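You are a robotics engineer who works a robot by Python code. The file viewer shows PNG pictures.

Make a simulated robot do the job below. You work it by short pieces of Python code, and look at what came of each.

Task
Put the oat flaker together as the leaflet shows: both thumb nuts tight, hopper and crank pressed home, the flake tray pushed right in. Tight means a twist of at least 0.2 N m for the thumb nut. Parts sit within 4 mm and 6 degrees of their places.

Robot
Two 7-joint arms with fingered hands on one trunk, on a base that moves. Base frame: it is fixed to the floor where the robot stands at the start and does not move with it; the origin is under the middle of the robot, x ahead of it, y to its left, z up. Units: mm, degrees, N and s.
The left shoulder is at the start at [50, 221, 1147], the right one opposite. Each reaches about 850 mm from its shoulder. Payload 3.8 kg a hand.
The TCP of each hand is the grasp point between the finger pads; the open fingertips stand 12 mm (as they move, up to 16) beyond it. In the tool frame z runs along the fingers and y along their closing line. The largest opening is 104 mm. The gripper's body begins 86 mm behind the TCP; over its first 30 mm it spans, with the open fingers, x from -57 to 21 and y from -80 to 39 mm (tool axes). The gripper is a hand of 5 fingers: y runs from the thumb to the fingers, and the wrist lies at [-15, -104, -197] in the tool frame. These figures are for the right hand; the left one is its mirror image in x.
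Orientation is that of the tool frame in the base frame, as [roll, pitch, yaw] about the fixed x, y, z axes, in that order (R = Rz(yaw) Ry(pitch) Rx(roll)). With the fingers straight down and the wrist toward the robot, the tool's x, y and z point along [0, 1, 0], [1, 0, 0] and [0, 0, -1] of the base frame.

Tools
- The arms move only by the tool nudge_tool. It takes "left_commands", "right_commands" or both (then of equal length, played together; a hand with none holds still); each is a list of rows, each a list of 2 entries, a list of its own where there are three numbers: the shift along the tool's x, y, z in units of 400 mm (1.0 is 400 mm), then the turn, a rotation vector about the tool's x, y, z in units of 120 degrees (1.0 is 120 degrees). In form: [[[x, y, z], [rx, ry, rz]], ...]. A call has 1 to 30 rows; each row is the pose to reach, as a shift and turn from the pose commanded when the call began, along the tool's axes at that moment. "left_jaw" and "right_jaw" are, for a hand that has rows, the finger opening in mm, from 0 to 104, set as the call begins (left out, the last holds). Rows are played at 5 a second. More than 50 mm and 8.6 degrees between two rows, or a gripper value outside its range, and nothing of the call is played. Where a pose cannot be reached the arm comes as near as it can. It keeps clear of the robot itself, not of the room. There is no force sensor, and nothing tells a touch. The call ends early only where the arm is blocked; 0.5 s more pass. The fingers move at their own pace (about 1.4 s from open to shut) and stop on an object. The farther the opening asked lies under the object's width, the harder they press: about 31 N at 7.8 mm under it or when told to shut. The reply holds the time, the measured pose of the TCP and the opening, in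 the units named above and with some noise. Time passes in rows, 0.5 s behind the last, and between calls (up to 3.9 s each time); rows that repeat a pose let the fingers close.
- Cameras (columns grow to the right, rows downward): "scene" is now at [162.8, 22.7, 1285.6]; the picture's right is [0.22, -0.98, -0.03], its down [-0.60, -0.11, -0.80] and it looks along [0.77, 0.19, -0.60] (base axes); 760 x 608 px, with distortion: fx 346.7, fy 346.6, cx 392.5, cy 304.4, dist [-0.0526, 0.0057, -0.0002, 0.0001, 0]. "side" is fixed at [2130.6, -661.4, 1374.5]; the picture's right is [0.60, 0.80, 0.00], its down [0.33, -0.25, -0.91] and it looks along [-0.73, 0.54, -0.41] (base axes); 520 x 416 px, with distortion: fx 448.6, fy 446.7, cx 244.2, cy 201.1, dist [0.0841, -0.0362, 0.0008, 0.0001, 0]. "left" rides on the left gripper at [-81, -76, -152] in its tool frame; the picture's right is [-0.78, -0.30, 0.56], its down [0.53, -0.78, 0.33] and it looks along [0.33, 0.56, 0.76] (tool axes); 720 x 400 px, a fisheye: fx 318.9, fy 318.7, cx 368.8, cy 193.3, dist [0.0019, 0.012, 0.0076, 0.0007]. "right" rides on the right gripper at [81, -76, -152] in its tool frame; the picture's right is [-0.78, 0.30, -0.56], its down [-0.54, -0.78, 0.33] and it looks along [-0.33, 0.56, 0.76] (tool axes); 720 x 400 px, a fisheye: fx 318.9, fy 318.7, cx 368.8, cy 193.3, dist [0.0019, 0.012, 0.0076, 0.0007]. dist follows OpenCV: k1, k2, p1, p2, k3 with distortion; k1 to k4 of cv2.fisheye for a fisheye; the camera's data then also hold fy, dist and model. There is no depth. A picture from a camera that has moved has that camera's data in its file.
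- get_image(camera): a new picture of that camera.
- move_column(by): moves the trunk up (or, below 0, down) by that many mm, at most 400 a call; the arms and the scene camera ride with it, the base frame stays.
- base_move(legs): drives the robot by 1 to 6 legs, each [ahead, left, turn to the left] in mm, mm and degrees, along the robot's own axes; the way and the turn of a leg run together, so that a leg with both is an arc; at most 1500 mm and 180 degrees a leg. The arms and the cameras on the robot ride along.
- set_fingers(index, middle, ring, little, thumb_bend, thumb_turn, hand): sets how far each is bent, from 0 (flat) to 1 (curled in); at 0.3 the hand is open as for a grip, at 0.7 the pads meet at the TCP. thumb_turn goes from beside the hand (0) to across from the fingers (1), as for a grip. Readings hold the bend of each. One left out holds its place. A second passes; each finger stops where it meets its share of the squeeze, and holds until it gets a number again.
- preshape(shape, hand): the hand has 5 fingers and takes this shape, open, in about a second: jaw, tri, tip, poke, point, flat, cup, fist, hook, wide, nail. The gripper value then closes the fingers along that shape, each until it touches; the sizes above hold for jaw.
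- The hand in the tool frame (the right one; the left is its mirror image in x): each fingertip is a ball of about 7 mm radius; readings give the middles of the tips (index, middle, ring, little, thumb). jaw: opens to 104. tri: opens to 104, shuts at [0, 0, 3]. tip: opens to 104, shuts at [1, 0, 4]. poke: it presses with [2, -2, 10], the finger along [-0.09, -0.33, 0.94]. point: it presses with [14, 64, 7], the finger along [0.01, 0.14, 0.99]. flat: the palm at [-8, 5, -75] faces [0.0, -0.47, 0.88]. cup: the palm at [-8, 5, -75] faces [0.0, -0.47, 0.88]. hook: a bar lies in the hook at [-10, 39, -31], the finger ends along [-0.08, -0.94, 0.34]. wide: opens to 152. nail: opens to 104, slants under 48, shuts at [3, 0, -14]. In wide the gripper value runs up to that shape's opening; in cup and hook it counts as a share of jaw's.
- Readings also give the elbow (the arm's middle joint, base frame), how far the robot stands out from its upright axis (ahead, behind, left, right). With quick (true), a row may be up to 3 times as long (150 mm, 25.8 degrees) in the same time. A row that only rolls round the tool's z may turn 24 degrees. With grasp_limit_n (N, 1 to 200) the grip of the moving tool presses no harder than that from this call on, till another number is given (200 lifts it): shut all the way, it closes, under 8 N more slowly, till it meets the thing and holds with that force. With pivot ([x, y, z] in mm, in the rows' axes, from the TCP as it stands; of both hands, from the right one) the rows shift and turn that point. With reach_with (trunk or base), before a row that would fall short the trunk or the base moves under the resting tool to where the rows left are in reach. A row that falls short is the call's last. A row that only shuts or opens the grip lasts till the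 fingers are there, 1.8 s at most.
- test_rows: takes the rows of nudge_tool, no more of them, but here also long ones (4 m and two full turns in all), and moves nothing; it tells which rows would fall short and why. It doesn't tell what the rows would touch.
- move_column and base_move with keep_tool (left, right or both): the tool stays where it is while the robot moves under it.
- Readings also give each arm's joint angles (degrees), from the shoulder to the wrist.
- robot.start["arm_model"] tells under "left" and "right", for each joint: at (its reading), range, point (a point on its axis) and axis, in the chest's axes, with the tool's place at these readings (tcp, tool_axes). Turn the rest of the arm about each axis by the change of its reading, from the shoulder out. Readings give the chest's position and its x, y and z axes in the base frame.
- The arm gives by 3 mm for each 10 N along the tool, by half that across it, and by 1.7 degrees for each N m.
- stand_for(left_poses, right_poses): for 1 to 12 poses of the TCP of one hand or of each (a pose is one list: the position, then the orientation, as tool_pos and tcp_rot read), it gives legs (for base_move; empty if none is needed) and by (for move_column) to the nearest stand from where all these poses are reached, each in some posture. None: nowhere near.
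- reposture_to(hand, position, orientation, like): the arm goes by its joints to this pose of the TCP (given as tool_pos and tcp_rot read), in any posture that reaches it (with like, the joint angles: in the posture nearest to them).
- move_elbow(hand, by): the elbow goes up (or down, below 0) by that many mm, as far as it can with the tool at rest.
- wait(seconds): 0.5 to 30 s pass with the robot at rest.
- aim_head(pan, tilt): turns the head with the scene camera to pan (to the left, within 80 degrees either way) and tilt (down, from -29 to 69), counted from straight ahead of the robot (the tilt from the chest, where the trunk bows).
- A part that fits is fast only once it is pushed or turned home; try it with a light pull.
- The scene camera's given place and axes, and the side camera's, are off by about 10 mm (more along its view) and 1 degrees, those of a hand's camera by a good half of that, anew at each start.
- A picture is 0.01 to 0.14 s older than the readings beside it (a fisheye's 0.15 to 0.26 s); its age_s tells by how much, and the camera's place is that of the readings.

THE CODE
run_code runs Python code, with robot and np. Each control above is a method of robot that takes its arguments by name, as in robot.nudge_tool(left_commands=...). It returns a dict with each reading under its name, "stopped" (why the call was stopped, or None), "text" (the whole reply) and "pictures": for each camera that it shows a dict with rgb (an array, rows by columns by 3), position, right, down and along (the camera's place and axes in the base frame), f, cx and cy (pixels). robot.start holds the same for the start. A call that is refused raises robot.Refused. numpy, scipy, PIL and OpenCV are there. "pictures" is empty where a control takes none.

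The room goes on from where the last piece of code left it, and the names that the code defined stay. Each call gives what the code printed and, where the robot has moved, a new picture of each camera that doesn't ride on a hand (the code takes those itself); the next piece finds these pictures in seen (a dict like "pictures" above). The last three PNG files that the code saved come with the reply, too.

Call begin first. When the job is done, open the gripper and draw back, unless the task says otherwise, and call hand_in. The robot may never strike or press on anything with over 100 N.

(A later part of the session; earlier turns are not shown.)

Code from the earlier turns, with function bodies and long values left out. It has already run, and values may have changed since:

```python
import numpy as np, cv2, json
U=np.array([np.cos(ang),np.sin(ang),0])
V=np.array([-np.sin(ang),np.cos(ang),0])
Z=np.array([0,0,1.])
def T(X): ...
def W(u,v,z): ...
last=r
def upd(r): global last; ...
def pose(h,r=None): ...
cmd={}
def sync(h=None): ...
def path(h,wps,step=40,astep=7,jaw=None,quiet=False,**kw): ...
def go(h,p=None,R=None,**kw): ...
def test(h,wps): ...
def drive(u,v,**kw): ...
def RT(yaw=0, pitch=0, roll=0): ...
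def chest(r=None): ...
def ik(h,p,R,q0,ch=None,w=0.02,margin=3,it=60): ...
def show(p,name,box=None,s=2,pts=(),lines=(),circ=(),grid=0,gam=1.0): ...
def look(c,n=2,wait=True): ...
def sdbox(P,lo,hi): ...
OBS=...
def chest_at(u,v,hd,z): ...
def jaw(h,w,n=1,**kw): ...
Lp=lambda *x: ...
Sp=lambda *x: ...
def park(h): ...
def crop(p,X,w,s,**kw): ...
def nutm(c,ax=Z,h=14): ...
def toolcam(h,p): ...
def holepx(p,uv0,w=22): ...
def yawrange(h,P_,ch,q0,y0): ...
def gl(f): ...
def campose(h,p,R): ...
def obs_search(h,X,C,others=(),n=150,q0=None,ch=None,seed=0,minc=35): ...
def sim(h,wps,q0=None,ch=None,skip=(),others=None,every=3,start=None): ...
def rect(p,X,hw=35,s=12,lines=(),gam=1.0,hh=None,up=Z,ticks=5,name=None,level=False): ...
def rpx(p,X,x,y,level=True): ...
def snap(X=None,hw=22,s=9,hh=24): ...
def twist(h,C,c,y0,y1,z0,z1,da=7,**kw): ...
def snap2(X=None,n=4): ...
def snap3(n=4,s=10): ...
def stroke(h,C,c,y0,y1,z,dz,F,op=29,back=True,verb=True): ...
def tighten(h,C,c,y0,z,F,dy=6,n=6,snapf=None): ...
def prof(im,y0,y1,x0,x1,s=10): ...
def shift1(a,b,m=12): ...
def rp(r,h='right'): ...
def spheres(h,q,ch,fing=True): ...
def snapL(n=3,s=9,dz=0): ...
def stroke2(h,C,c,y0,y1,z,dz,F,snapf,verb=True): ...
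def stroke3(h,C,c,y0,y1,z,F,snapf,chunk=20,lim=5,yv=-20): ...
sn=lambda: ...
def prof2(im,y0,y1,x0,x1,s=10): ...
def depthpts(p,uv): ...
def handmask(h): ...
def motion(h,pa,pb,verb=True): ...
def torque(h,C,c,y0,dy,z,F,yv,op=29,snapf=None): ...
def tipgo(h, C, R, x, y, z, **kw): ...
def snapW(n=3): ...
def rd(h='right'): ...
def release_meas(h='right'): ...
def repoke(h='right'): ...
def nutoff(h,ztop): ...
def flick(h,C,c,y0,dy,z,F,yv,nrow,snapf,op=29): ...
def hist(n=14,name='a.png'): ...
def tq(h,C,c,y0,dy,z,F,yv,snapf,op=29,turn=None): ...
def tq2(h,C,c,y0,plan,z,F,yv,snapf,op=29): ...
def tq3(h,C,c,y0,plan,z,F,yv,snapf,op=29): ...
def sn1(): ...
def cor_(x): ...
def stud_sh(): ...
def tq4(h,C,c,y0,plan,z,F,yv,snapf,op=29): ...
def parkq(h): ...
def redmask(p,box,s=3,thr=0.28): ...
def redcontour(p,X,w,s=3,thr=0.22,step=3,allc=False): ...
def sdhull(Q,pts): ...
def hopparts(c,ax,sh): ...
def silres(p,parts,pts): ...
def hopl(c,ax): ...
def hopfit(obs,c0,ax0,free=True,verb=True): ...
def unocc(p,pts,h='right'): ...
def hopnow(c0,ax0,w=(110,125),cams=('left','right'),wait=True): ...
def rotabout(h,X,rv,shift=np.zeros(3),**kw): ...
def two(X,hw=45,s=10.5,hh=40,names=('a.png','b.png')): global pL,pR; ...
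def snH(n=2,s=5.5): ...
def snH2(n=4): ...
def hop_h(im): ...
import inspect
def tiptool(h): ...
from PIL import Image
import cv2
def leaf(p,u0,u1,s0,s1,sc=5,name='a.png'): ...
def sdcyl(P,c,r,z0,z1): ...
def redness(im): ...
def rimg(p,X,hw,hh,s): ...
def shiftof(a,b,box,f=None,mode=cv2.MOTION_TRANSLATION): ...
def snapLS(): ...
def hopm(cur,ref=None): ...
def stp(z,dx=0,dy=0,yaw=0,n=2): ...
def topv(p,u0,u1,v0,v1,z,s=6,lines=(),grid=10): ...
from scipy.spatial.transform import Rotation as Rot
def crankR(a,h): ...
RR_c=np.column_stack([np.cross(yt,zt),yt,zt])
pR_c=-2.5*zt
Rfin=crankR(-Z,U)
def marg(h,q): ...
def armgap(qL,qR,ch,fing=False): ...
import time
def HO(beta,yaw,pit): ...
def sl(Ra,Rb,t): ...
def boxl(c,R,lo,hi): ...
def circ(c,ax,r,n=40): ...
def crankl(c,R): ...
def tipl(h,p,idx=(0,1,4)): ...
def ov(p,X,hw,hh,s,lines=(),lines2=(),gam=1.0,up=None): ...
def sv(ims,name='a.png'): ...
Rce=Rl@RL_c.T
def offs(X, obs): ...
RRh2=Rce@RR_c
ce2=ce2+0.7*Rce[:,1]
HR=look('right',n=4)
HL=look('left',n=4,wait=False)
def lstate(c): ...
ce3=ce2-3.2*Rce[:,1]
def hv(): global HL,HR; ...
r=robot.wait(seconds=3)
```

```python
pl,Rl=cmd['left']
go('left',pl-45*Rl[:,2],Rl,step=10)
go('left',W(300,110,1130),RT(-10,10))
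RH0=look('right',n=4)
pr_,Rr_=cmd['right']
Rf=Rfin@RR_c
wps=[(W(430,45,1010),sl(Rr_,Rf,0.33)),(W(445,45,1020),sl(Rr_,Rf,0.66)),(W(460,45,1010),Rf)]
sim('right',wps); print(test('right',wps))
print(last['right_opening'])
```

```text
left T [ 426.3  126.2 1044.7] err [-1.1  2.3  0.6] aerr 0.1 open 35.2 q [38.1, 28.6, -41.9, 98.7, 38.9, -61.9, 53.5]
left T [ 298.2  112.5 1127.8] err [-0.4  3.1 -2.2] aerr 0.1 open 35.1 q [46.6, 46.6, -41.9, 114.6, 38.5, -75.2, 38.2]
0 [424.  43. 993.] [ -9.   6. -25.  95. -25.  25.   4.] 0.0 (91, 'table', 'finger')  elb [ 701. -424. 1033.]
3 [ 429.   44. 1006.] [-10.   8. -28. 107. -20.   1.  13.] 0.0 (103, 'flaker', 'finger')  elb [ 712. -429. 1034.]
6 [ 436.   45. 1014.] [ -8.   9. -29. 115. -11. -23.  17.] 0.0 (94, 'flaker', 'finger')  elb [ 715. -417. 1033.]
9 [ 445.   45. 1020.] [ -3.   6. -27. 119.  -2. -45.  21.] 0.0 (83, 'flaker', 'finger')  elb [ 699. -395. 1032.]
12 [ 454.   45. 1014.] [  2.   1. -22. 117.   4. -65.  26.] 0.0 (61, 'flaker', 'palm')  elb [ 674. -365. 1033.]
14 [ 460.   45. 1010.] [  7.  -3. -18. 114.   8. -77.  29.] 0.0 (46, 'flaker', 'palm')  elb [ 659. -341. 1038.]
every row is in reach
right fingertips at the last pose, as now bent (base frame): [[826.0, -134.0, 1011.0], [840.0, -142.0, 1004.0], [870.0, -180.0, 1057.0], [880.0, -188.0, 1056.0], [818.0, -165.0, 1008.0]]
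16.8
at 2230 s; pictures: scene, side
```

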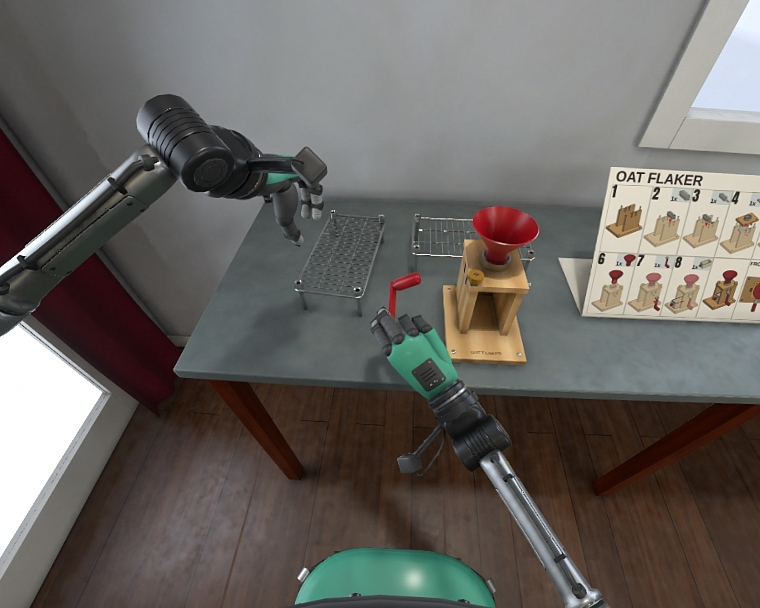

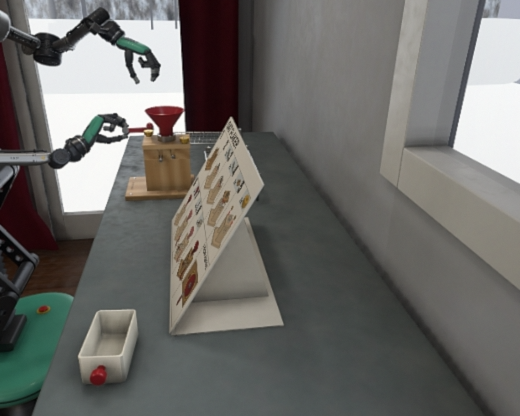

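```python
path('right',wps,step=15,astep=5) if 'astep' in inspect.signature(path).parameters or any(p.kind==p.VAR_KEYWORD for p in inspect.signature(path).parameters.values()) else path('right',wps)
RH1=look('right',n=4)
print(last['right_opening'],last['right_fingertips'])
def incam(p,hw=36,hh=40,s=10,**kw):
    pr_,Rr_=pose('right'); Rk_=Rr_@RR_c.T; c=pr_+Rr_@np.array([0.9,-1.5,2.3])
    return ov(p,c,hw,hh,s,crankl(c,Rk_),tipl('right',p),gam=0.7,up=-Rk_[:,2])
ims=[cv2.resize(np.ascontiguousarray(c['rgb'][190:310,310:410]).astype(np.uint8),None,fx=7,fy=7,interpolation=cv2.INTER_CUBIC) for c in (RH0,RH1)]
sv(ims)
show(look('left'),'l.png')
```

```text
right T [ 460.4   45.7 1009.6] err [ 0.7  0.4 -0.4] aerr 0.2 open 16.7 q [12.7, 11.4, -27.1, 113.5, 15.3, -73.3, 43.1]
16.7 [[7.6, 14.8, 3.4], [-9.1, 14.9, 3.1], [-24.2, -4.4, -64.9], [-36.6, -6.0, -69.6], [-0.2, -15.0, 3.3]]
at 2236 s; pictures: scene, side, a.png, l.png
```

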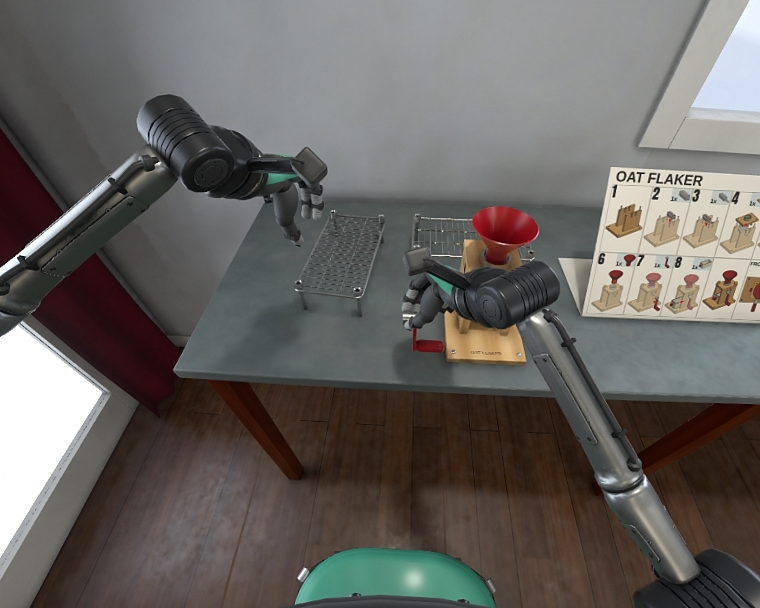

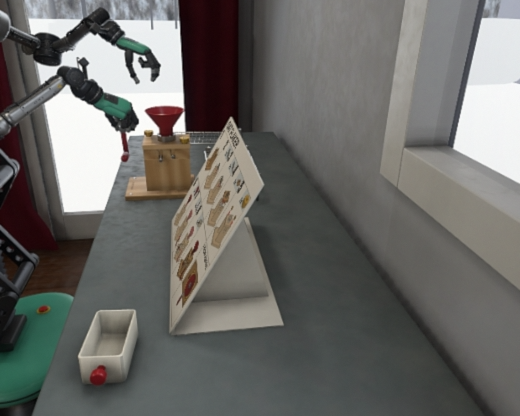

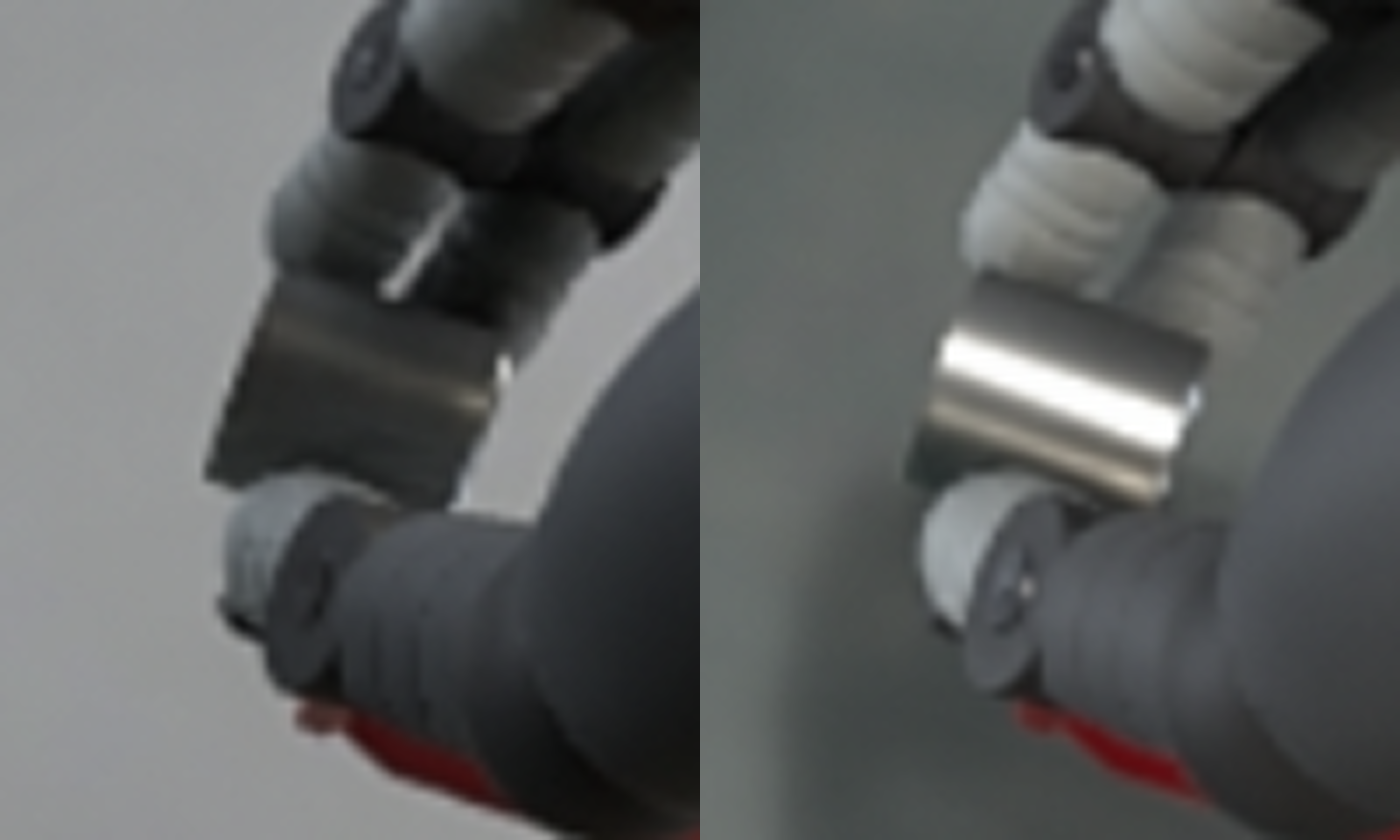

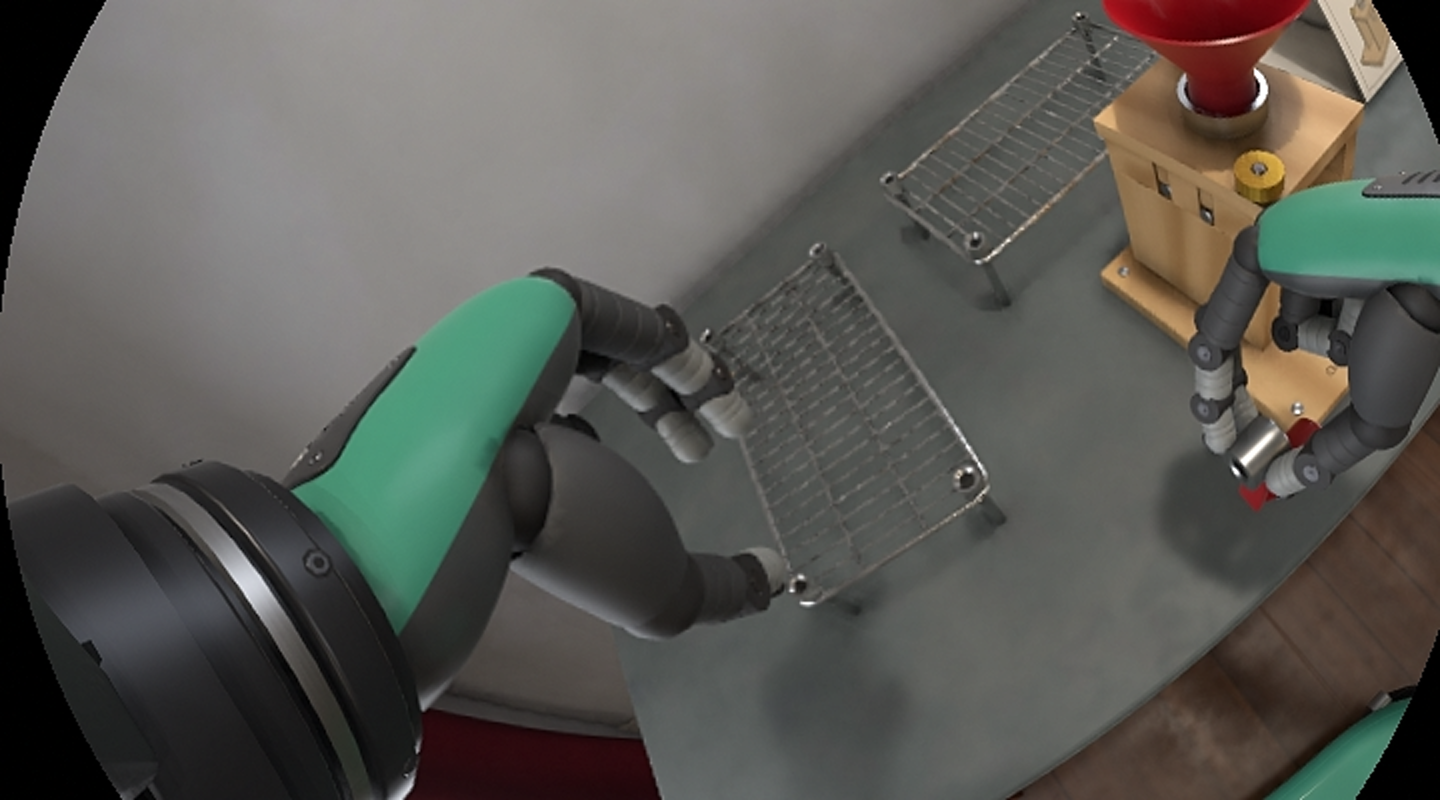

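```python
ch=chest(); qRn=np.array(last['right_joint angles'])
pr_,Rr_=pose('right'); cH=pr_+Rr_@np.array([0.9,-1.5,2.3]); print(T(cH))
cT=T(cH)
OBS['crank']=lambda P: sdbox(P,(cT[0]-12,cT[1]-12,cT[2]-90),(cT[0]+60,cT[1]+12,cT[2]+12))
oth=spheres('right',qRn,ch)
res=obs_search('left',cH-11*U,cH-135*U,others=oth,n=200,minc=30)
for r_ in res[:6]: print(np.round(r_[0],1),np.round(r_[1]),r_[2],r_[3],np.round(T(r_[4])),np.round(r_[6]),np.round(r_[7]))
```

```text
[ 458.7   43.8 1007.9]
72.2 59.0 (77, 'table', 'palm') 72 [465. -92. 956.] [ 12.  29. -33.  93.  93. -79.  97.] [44.  3.]
62.3 59.0 (69, 'table', 'finger') 62 [479. -81. 969.] [  9.  25. -30.  90.  97. -76.  85.] [36. -4.]
77 65.0 (77, 'table', 'wrist') 92 [ 451. -111.  974.] [ 12.  25. -30.  83. 104. -89.  70.] [ 43. -18.]
60.1 67.0 (65, 'crank', 'palm') 60 [485. -78. 989.] [  8.  21. -28.  84. 106. -77.  70.] [ 28. -14.]
58.0 67.0 (84, 'crank', 'palm') 58 [ 479.  -86. 1005.] [  9.  25. -29.  90. 106. -79.  89.] [ 34. -10.]
60.2 68.0 (67, 'crank', 'palm') 60 [484. -80. 994.] [  8.  21. -27.  84. 107. -78.  70.] [ 28. -15.]
at 2236 s; pictures: none, as the robot has not moved
```

```python
pB,RB=res[0][4],res[0][5]
Rl=cmd['left'][1]
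wps=[(W(300,10,1090),sl(Rl,RB,0.45)),(W(350,-85,1000),RB),(pB,RB)]
sim('left',wps,others=oth); tt=test('left',wps); print(tt)
```

```text
0 [ 300.   99. 1126.] [ 47.  46. -41. 114.  42. -79.  42.] 0.0 (169, 'rack2', 'finger') 69 elb [  41. -236. 1190.]
3 [ 300.   66. 1112.] [ 45.  45. -37. 112.  53. -88.  51.] 0.0 (155, 'rack2', 'finger') 99 elb [  44. -236. 1186.]
6 [ 300.   32. 1099.] [ 42.  45. -33. 109.  64. -94.  60.] 0.0 (148, 'crank', 'finger') 127 elb [  44. -245. 1177.]
9 [ 305.    1. 1082.] [ 36.  45. -29. 106.  74. -97.  69.] 0.0 (137, 'crank', 'finger') 132 elb [  43. -259. 1164.]
12 [ 318.  -25. 1057.] [ 29.  44. -26. 102.  83. -97.  78.] 0.0 (123, 'crank', 'finger') 121 elb [  47. -278. 1144.]
15 [ 332.  -50. 1033.] [ 21.  42. -23.  99.  91. -95.  86.] 0.0 (114, 'table', 'finger') 114 elb [  52. -305. 1123.]
18 [ 345.  -76. 1008.] [ 11.  40. -20.  97. 100. -92.  92.] 0.0 (97, 'table', 'finger') 121 elb [  59. -339. 1104.]
21 [396. -88. 982.] [  8.  35. -24.  96.  98. -87.  95.] 0.0 (88, 'table', 'finger') 96 elb [  83. -346. 1084.]
24 [465. -92. 956.] [ 10.  27. -30.  93.  91. -81.  97.] 0.0 (77, 'table', 'palm') 72 elb [ 120. -337. 1066.]
every row is in reach
left fingertips at the last pose, as now bent (base frame): [[776.0, -275.0, 930.0], [763.0, -288.0, 932.0], [708.0, -252.0, 955.0], [695.0, -256.0, 956.0], [765.0, -272.0, 983.0]]
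at 2236 s; pictures: scene, side
```

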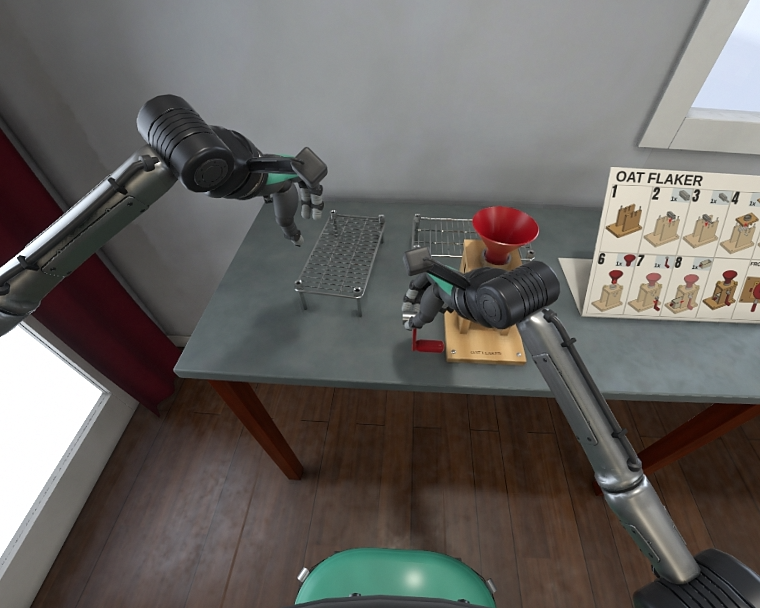

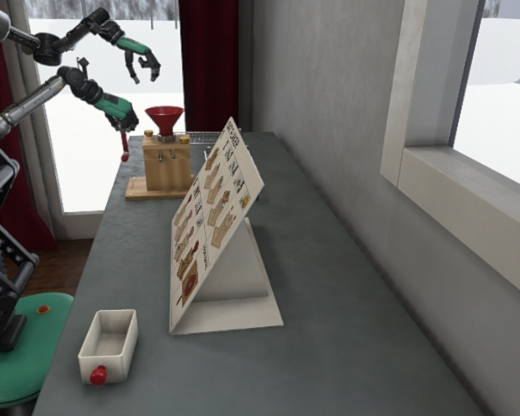

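```python
path('left',wps,step=25)
B1=look('left',n=6); show(B1,'l.png')
pr_,Rr_=pose('right'); cH=pr_+Rr_@np.array([0.9,-1.5,2.3]); RkH=Rr_@RR_c.T
sv(ov(B1,cH-11.5*U,25,25,18,gam=0.6),'a.png')
sv(ov(B1,cH-35*Z,40,65,8,crankl(cH,RkH),tipl('right',B1),gam=0.7),'b.png')
print(T(B1['position']),T(cH))
```

```text
left T [464.9 -91.4 954.9] err [-0.   0.8 -1. ] aerr 0.2 open 35.1 q [10.4, 26.8, -30.6, 92.0, 91.1, -81.2, 96.4]
[ 324.3   46.3 1004.9] [ 458.7   43.8 1007.9]
at 2242 s; pictures: scene, side, l.png, a.png, b.png
```

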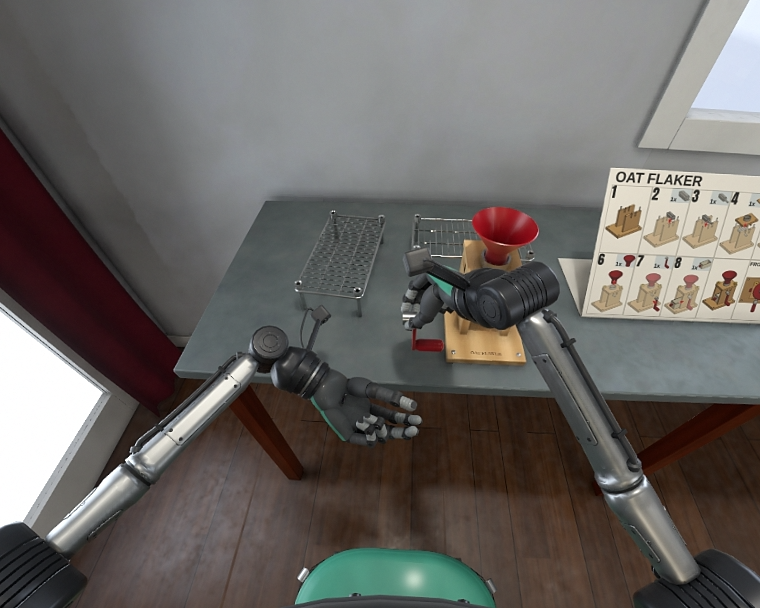

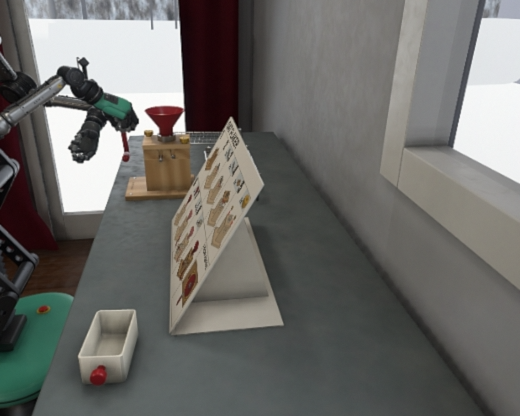

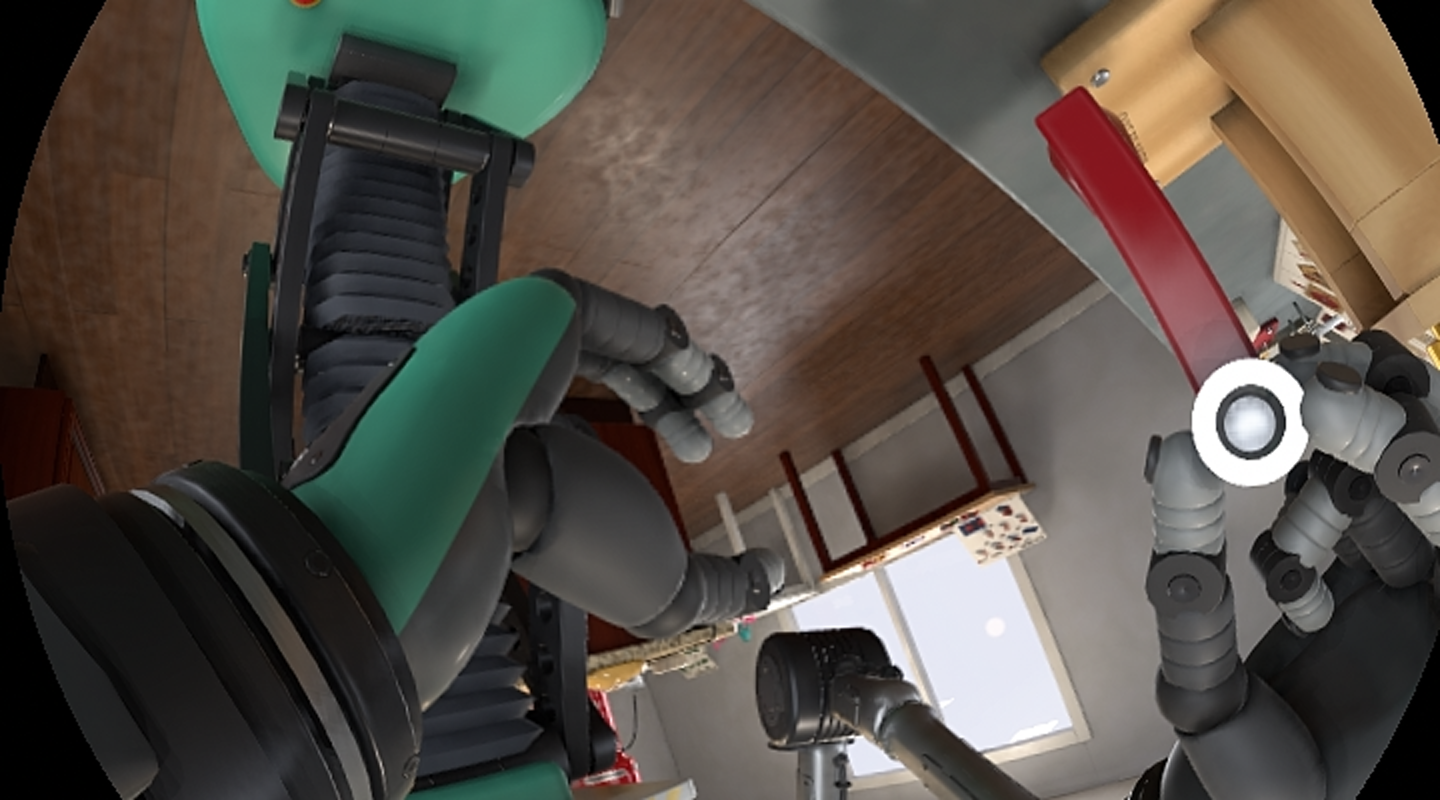

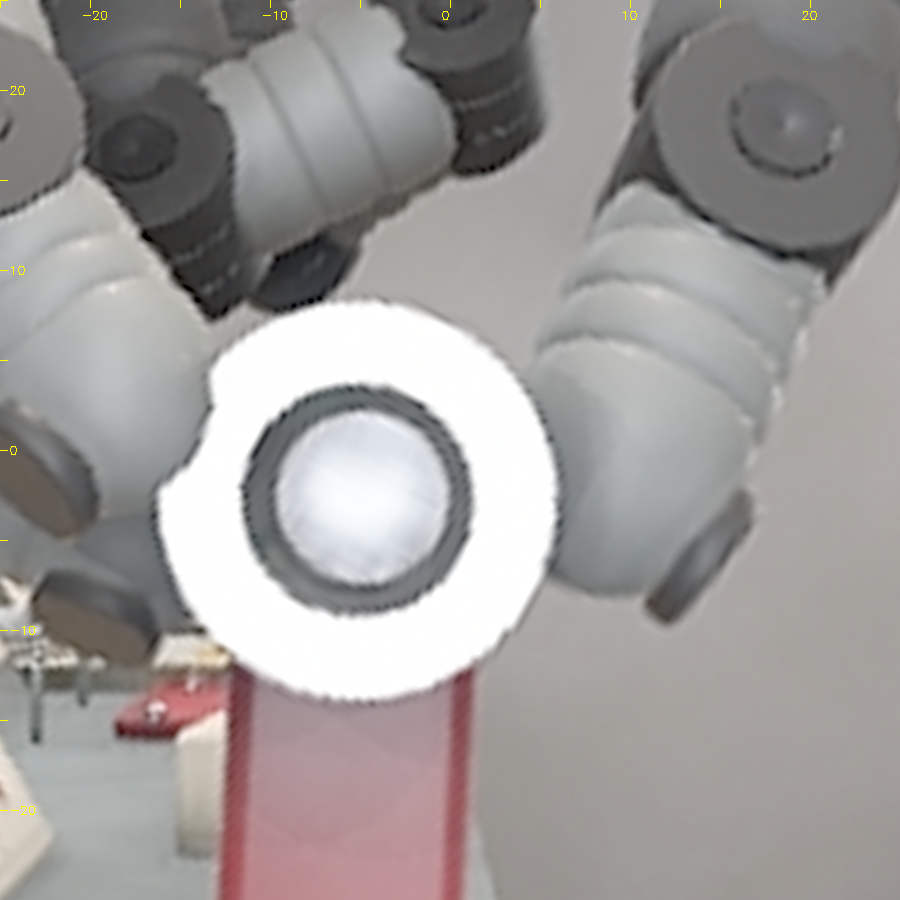

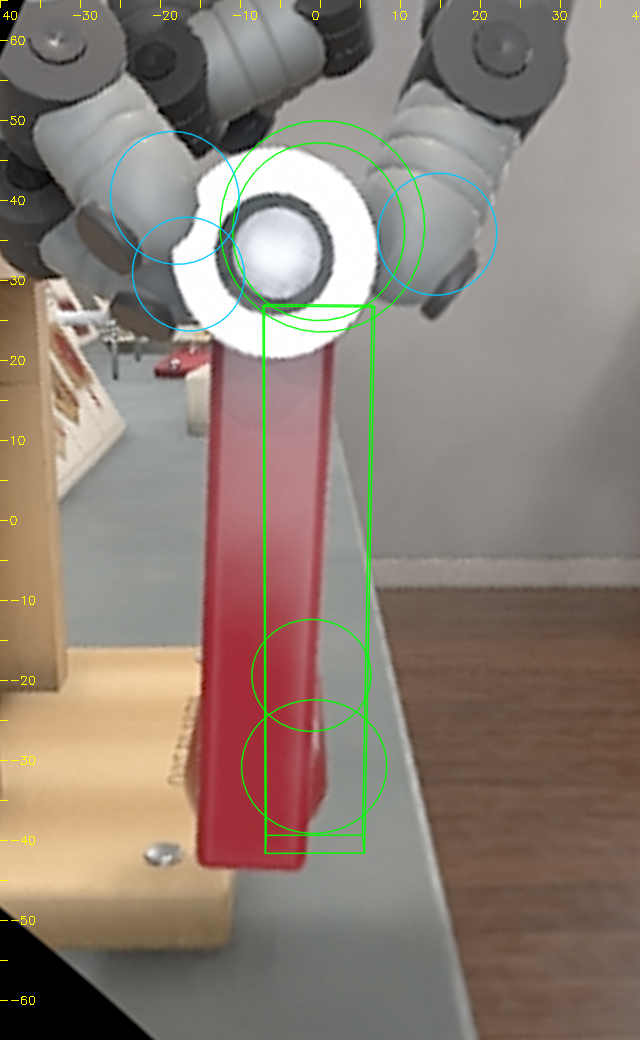

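```python
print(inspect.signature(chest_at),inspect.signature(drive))
SH=W(683,163.4,976)
OBS['crank']=lambda P: np.minimum(sdbox(P,(665,150,885),(775,176,990)),sdbox(P,(665,150,885),(775,176,990)))
Rf=Rfin@RR_c
allo=[]
t0=time.time()
for bu,bv in ((461,-416),(600,-400),(700,-400)):
    chx=chest_at(bu,bv,0,1327)
    qR,eR=ik('right',W(700,163.4,976)+Rfin@pR_c,Rf,np.array([25,31,-12,82,53,-61,13.]),chx)
    print('base',bu,bv,np.round(qR),round(eR,2))
    o2=spheres('right',qR,chx)
    for dist,el in ((170,5),(210,5)):
        C=SH+dist*(-np.cos(np.radians(el))*V+np.sin(np.radians(el))*Z)+8*U
        res=obs_search('left',SH,C,others=o2,n=160,minc=28,ch=chx,q0=np.array([25,25,-40,80,50,-60,60.]))
        for r_ in res[:3]:
            print('  ',dist,np.round(r_[0],1),np.round(r_[1]),r_[2],r_[3],np.round(T(r_[4])),np.round(r_[6]),np.round(r_[7])); allo.append(((bu,bv,dist),r_))
print(time.time()-t0)
```

```text
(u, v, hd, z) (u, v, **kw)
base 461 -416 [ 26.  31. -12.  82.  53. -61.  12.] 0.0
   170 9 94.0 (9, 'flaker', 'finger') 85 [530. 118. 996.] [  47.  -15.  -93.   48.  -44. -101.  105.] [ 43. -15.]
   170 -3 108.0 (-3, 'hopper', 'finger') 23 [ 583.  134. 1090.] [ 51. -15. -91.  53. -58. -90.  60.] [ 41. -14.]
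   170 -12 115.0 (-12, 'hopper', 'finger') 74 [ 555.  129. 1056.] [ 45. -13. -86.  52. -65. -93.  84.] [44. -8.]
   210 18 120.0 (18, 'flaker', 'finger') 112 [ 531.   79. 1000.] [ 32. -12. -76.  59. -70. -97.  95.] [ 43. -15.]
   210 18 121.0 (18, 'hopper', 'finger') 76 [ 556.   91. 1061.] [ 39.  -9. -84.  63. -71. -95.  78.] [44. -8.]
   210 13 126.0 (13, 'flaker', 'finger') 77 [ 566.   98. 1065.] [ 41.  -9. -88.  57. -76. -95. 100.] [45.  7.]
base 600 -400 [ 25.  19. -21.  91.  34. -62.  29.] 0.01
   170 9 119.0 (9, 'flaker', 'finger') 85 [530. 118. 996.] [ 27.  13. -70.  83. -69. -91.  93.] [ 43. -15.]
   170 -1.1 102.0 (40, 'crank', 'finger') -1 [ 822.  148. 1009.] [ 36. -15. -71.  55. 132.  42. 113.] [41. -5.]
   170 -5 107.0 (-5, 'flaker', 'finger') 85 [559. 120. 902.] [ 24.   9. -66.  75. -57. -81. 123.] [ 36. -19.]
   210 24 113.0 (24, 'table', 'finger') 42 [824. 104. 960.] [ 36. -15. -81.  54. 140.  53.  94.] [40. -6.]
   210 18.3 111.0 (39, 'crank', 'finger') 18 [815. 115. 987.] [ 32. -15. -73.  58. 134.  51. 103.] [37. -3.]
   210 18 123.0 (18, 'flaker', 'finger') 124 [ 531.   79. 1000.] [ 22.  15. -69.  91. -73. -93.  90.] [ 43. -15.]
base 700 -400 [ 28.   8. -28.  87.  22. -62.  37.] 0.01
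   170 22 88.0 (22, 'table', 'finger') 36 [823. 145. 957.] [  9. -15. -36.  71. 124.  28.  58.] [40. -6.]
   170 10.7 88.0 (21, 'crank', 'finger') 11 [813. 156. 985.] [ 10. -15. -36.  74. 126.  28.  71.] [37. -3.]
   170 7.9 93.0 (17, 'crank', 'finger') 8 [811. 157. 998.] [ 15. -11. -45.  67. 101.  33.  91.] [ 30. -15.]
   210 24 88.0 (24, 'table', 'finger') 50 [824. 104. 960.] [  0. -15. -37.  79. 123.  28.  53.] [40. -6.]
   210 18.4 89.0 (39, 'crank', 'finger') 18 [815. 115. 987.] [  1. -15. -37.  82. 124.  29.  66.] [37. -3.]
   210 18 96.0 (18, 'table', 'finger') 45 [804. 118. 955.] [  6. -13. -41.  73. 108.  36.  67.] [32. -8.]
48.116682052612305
at 2242 s; pictures: none, as the robot has not moved
```

```python
allo=[]; t0=time.time()
for bu,bv in ((600,-430),(720,-470)):
    chx=chest_at(bu,bv,0,1327)
    qR,eR=ik('right',W(700,163.4,976)+Rfin@pR_c,Rf,np.array([25,31,-12,82,53,-61,13.]),chx)
    print('base',bu,bv,np.round(qR),round(eR,2))
    o2=spheres('right',qR,chx)
    for dist,el in ((235,5),(270,5)):
        C=SH+dist*(-np.cos(np.radians(el))*V+np.sin(np.radians(el))*Z)+8*U
        for q0_ in (np.array([10,0,-40,80,110,30,60.]),np.array([22,15,-69,91,-73,-93,90.])):
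            res=obs_search('left',SH,C,others=o2,n=110,minc=35,ch=chx,q0=q0_,seed=1)
            for r_ in res[:2]:
                print(len(allo),'  ',dist,np.round(r_[0],1),np.round(r_[1]),r_[2],r_[3],np.round(T(r_[4])),np.round(r_[6]),np.round(r_[7])); allo.append(((bu,bv,dist),r_))
print(time.time()-t0)
```

```text
base 600 -430 [ 30.  17. -22.  82.  36. -60.  27.] 0.01
0    235 35 38.0 (35, 'table', 'finger') 43 [827.  78. 971.] [ 34. -15. -78.  55. 136.  50.  95.] [39. -8.]
1    235 47 141.0 (47, 'flaker', 'finger') 125 [529.  48. 966.] [ -4.  -6. -36.  88.  80.  66. -81.] [ 44. -16.]
2    235 47 11.0 (47, 'flaker', 'finger') 125 [529.  48. 966.] [ 19.  13. -66.  88. -70. -92. 101.] [ 44. -16.]
3    235 42 33.0 (42, 'flaker', 'finger') 125 [542.  54. 936.] [ 18.  10. -65.  81. -70. -90. 123.] [ 43. -10.]
4    270 73 141.0 (73, 'table', 'finger') 127 [530.  14. 970.] [-11.  -6. -37.  94.  75.  65. -81.] [ 44. -16.]
5    270 55 131.0 (55, 'hopper', 'finger') 71 [ 584.   52. 1070.] [ -5.  -1. -37.  94.  47.  50. -71.] [40. 10.]
6    270 73 10.0 (73, 'table', 'finger') 127 [530.  14. 970.] [ 16.  15. -68.  94. -72. -96. 100.] [ 44. -16.]
7    270 55 14.0 (55, 'hopper', 'finger') 71 [ 584.   52. 1070.] [ 29.  21. -79.  94. -87. -84.  96.] [40. 10.]
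base 720 -470 [ 42.   1. -28.  63.  25. -55.  33.] 0.01
8    235 35 21.0 (35, 'table', 'finger') 52 [827.  78. 971.] [ 11.  -8. -41.  76. 131.  29.  60.] [39. -8.]
9    235 47 141.0 (47, 'flaker', 'finger') 139 [529.  48. 966.] [ -2.   8. -28.  94.  93.  58. -81.] [ 44. -16.]
10    235 47 16.0 (47, 'flaker', 'finger') 139 [529.  48. 966.] [ 19.  29. -59.  94. -62. -83. 106.] [ 44. -16.]
11    235 42 36.0 (42, 'flaker', 'finger') 139 [542.  54. 936.] [ 17.  26. -58.  88. -64. -80. 126.] [ 43. -10.]
12    270 49.2 27.0 (53, 'table', 'finger') 49 [815.  54. 985.] [  5.  -9. -40.  86. 137.  34.  64.] [37.  1.]
13    270 47.1 26.0 (54, 'table', 'finger') 47 [814.  56. 987.] [  5.  -9. -39.  85. 136.  34.  64.] [37.  0.]
14    270 73 18.0 (73, 'table', 'finger') 147 [530.  14. 970.] [ 16.  33. -61. 101. -64. -86. 106.] [ 44. -16.]
15    270 55 23.0 (55, 'hopper', 'finger') 71 [ 584.   52. 1070.] [ 29.  38. -73.  99. -84. -78. 108.] [40. 10.]
39.36197519302368
at 2242 s; pictures: none, as the robot has not moved
```

```python
pO4,RO4,qO4=allo[10][1][4],allo[10][1][5],allo[10][1][6]
OBS.pop('crank')
path('left',[(W(350,-85,1000),RB),(W(300,-20,1080),sl(RT(-10,10),RB,0.45))],step=30)
wps=[(W(480,30,1010),Rf),(W(700,30,1010),Rf),(W(745,55,1000),Rf)]
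sim('right',wps); print(test('right',wps))
```

```text
left T [ 300.6  -18.5 1078.4] err [ 1.2  1.  -1.6] aerr 0.4 open 35.1 q [32.2, 48.7, -27.4, 113.6, 71.6, -94.9, 68.3]
0 [ 480.   30. 1010.] [  9.  14. -25. 118.  17. -74.  43.] 0.0 (46, 'flaker', 'palm')  elb [ 742. -331. 1047.]
3 [ 562.   30. 1010.] [  4.  23. -14. 121.  30. -72.  36.] 0.0 (19, 'flaker', 'finger')  elb [ 790. -354. 1057.]
6 [ 645.   30. 1010.] [ -1.  30.  -2. 119.  43. -70.  27.] 0.0 (19, 'flaker', 'finger')  elb [ 828. -376. 1072.]
9 [ 722.   42. 1005.] [ -1.  35.   7. 112.  54. -68.  17.] 0.0 (59, 'flaker', 'finger')  elb [ 851. -379. 1087.]
10 [ 745.   55. 1000.] [  1.  35.   7. 106.  57. -68.  13.] 0.0 (74, 'flaker', 'finger')  elb [ 854. -369. 1091.]
every row is in reach
right fingertips at the last pose, as now bent (base frame): [[1080.0, -264.0, 1000.0], [1094.0, -272.0, 994.0], [1124.0, -310.0, 1047.0], [1134.0, -318.0, 1046.0], [1071.0, -294.0, 998.0]]
at 2246 s; pictures: scene, side
```

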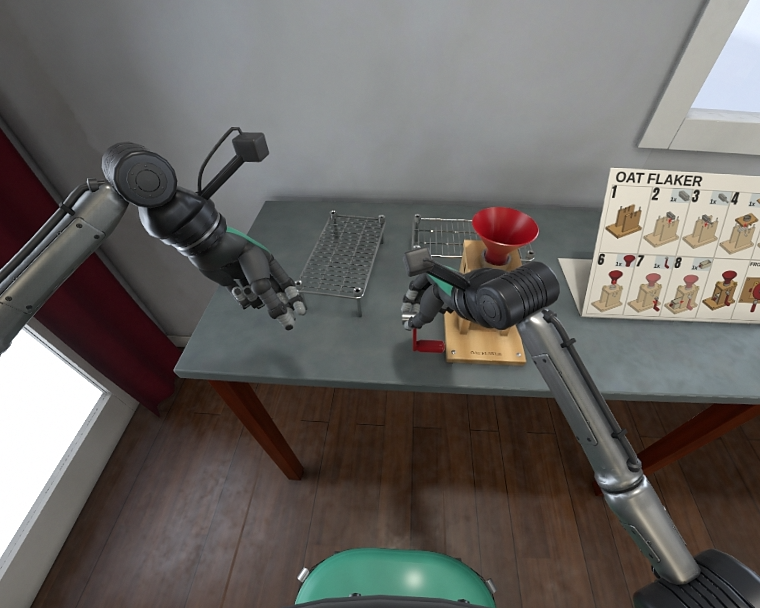

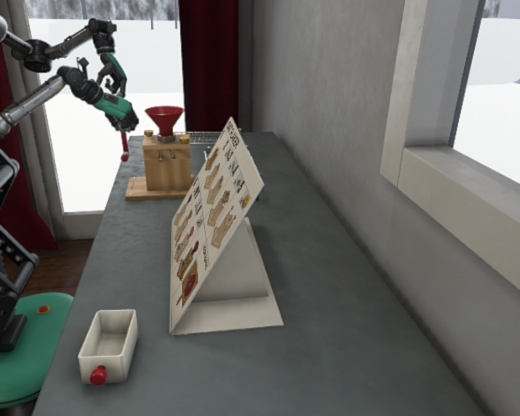

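```python
path('right',wps,step=18)
print(last['right_opening'])
drive(670,-445,keep_tool='right')
sync(); print(T(pose('right')[0]),last['right_joint angles'],last['right_opening'],last['robot x, y, heading'],T(np.array(last['robot x, y, heading'][:2]+[0])))
r=robot.aim_head(pan=0,tilt=45); upd(r)
RH2=look('right',n=4); show(RH2,'r.png')
ch=chest(); oth=spheres('right',np.array(last['right_joint angles']),ch)
Rl=cmd['left'][1]; print(T(cmd['left'][0]), np.degrees(Rot.from_matrix(Rl.T@RO4).magnitude()))
print(np.round(np.array([RO4[:,i] for i in range(3)])@np.column_stack([U,V,Z]),2))
```

```text
right T [ 745.1   56.1 1001.5] err [0.6 0.9 1.5] aerr 0.2 open 15.1 q [0.8, 36.7, 6.8, 106.5, 57.9, -67.1, 13.5]
15.1
robot [ 673.8 -443.6] 62.0
[ 743.2   57.3 1001.7] [14.9, 18.8, -19.5, 107.9, 27.8, -69.4, 35.8] 15.9 [777.0, -685.0, 62.0] [ 673.8 -443.6    0. ]
[ 507.1  -47.  1079.1] 95.62059693190032
[[-0.9 -0.5 -0.1]
 [-0.3  0.5  0.8]
 [-0.3  0.7 -0.6]]
at 2256 s; pictures: scene, side, r.png
```

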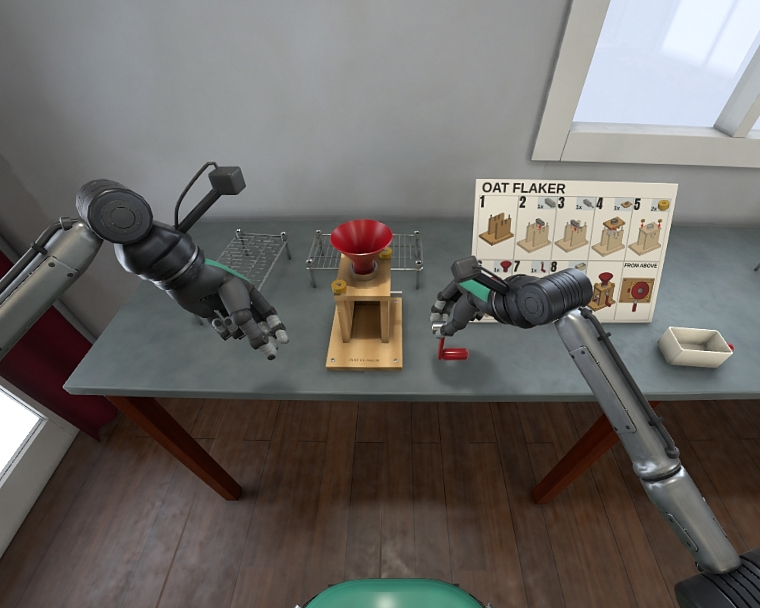

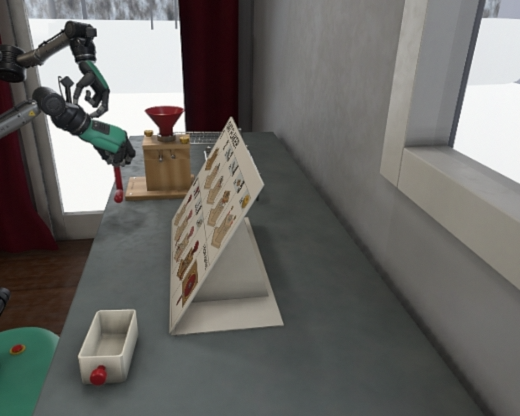

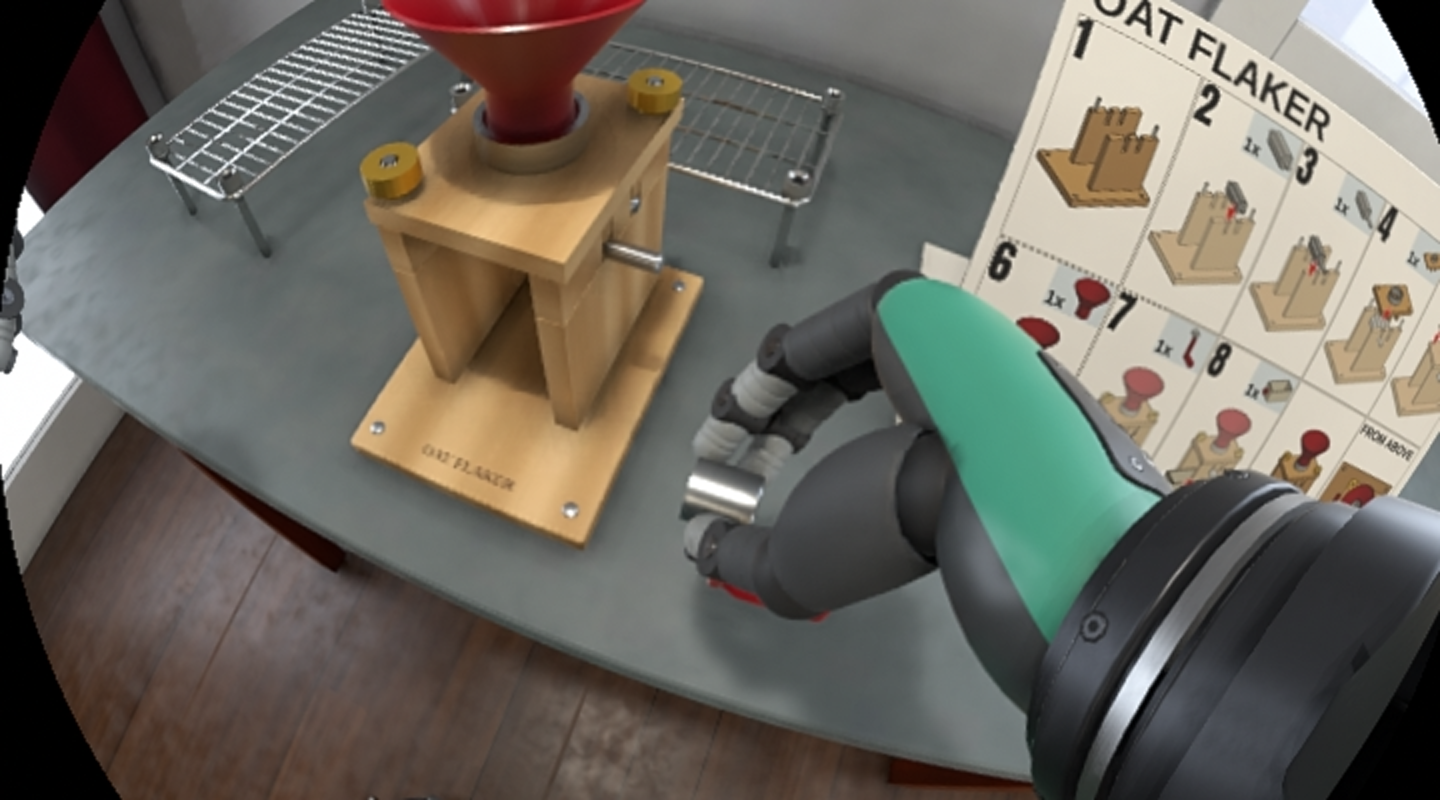

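```python
ims=[cv2.resize(np.ascontiguousarray(c['rgb'][190:310,310:410]).astype(np.uint8),None,fx=7,fy=7,interpolation=cv2.INTER_CUBIC) for c in (RH1,RH2)]
sv(ims)
print(last['right_fingertips'])
wps=[(W(490,10,1050),sl(Rl,RO4,0.5)),(W(490,40,990),RO4),(pO4,RO4)]
sim('left',wps,others=oth); print(test('left',wps))
```

```text
[[8.9, 13.6, 3.6], [-8.4, 16.1, 3.8], [-24.2, -4.4, -64.9], [-36.6, -6.0, -69.6], [0.9, -14.6, 3.2]]
0 [ 505.  -39. 1075.] [ 31.  50. -28. 117.  65. -92.  70.] 0.0 (119, 'flaker', 'finger') 180 elb [ 235. -314. 1170.]
3 [ 497.  -14. 1062.] [ 30.  51. -34. 125.  42. -88.  77.] 0.0 (109, 'flaker', 'finger') 140 elb [ 231. -322. 1169.]
6 [ 490.   10. 1050.] [ 28.  50. -44. 129.  13. -87.  84.] 0.0 (98, 'flaker', 'finger') 99 elb [ 239. -325. 1157.]
9 [ 490.   23. 1024.] [ 25.  45. -57. 124. -20. -88.  93.] 0.0 (89, 'flaker', 'finger') 76 elb [ 260. -329. 1131.]
12 [490.  36. 999.] [ 25.  38. -68. 110. -49. -91. 102.] 0.0 (82, 'flaker', 'finger') 103 elb [ 293. -325. 1106.]
15 [529.  48. 966.] [ 26.  26. -73.  93. -58. -93. 107.] 0.0 (47, 'flaker', 'finger') 66 elb [ 347. -309. 1084.]
every row is in reach
left fingertips at the last pose, as now bent (base frame): [[896.0, -166.0, 986.0], [878.0, -166.0, 984.0], [862.0, -234.0, 989.0], [849.0, -240.0, 991.0], [891.0, -198.0, 942.0]]
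at 2256 s; pictures: scene, side, a.png
```

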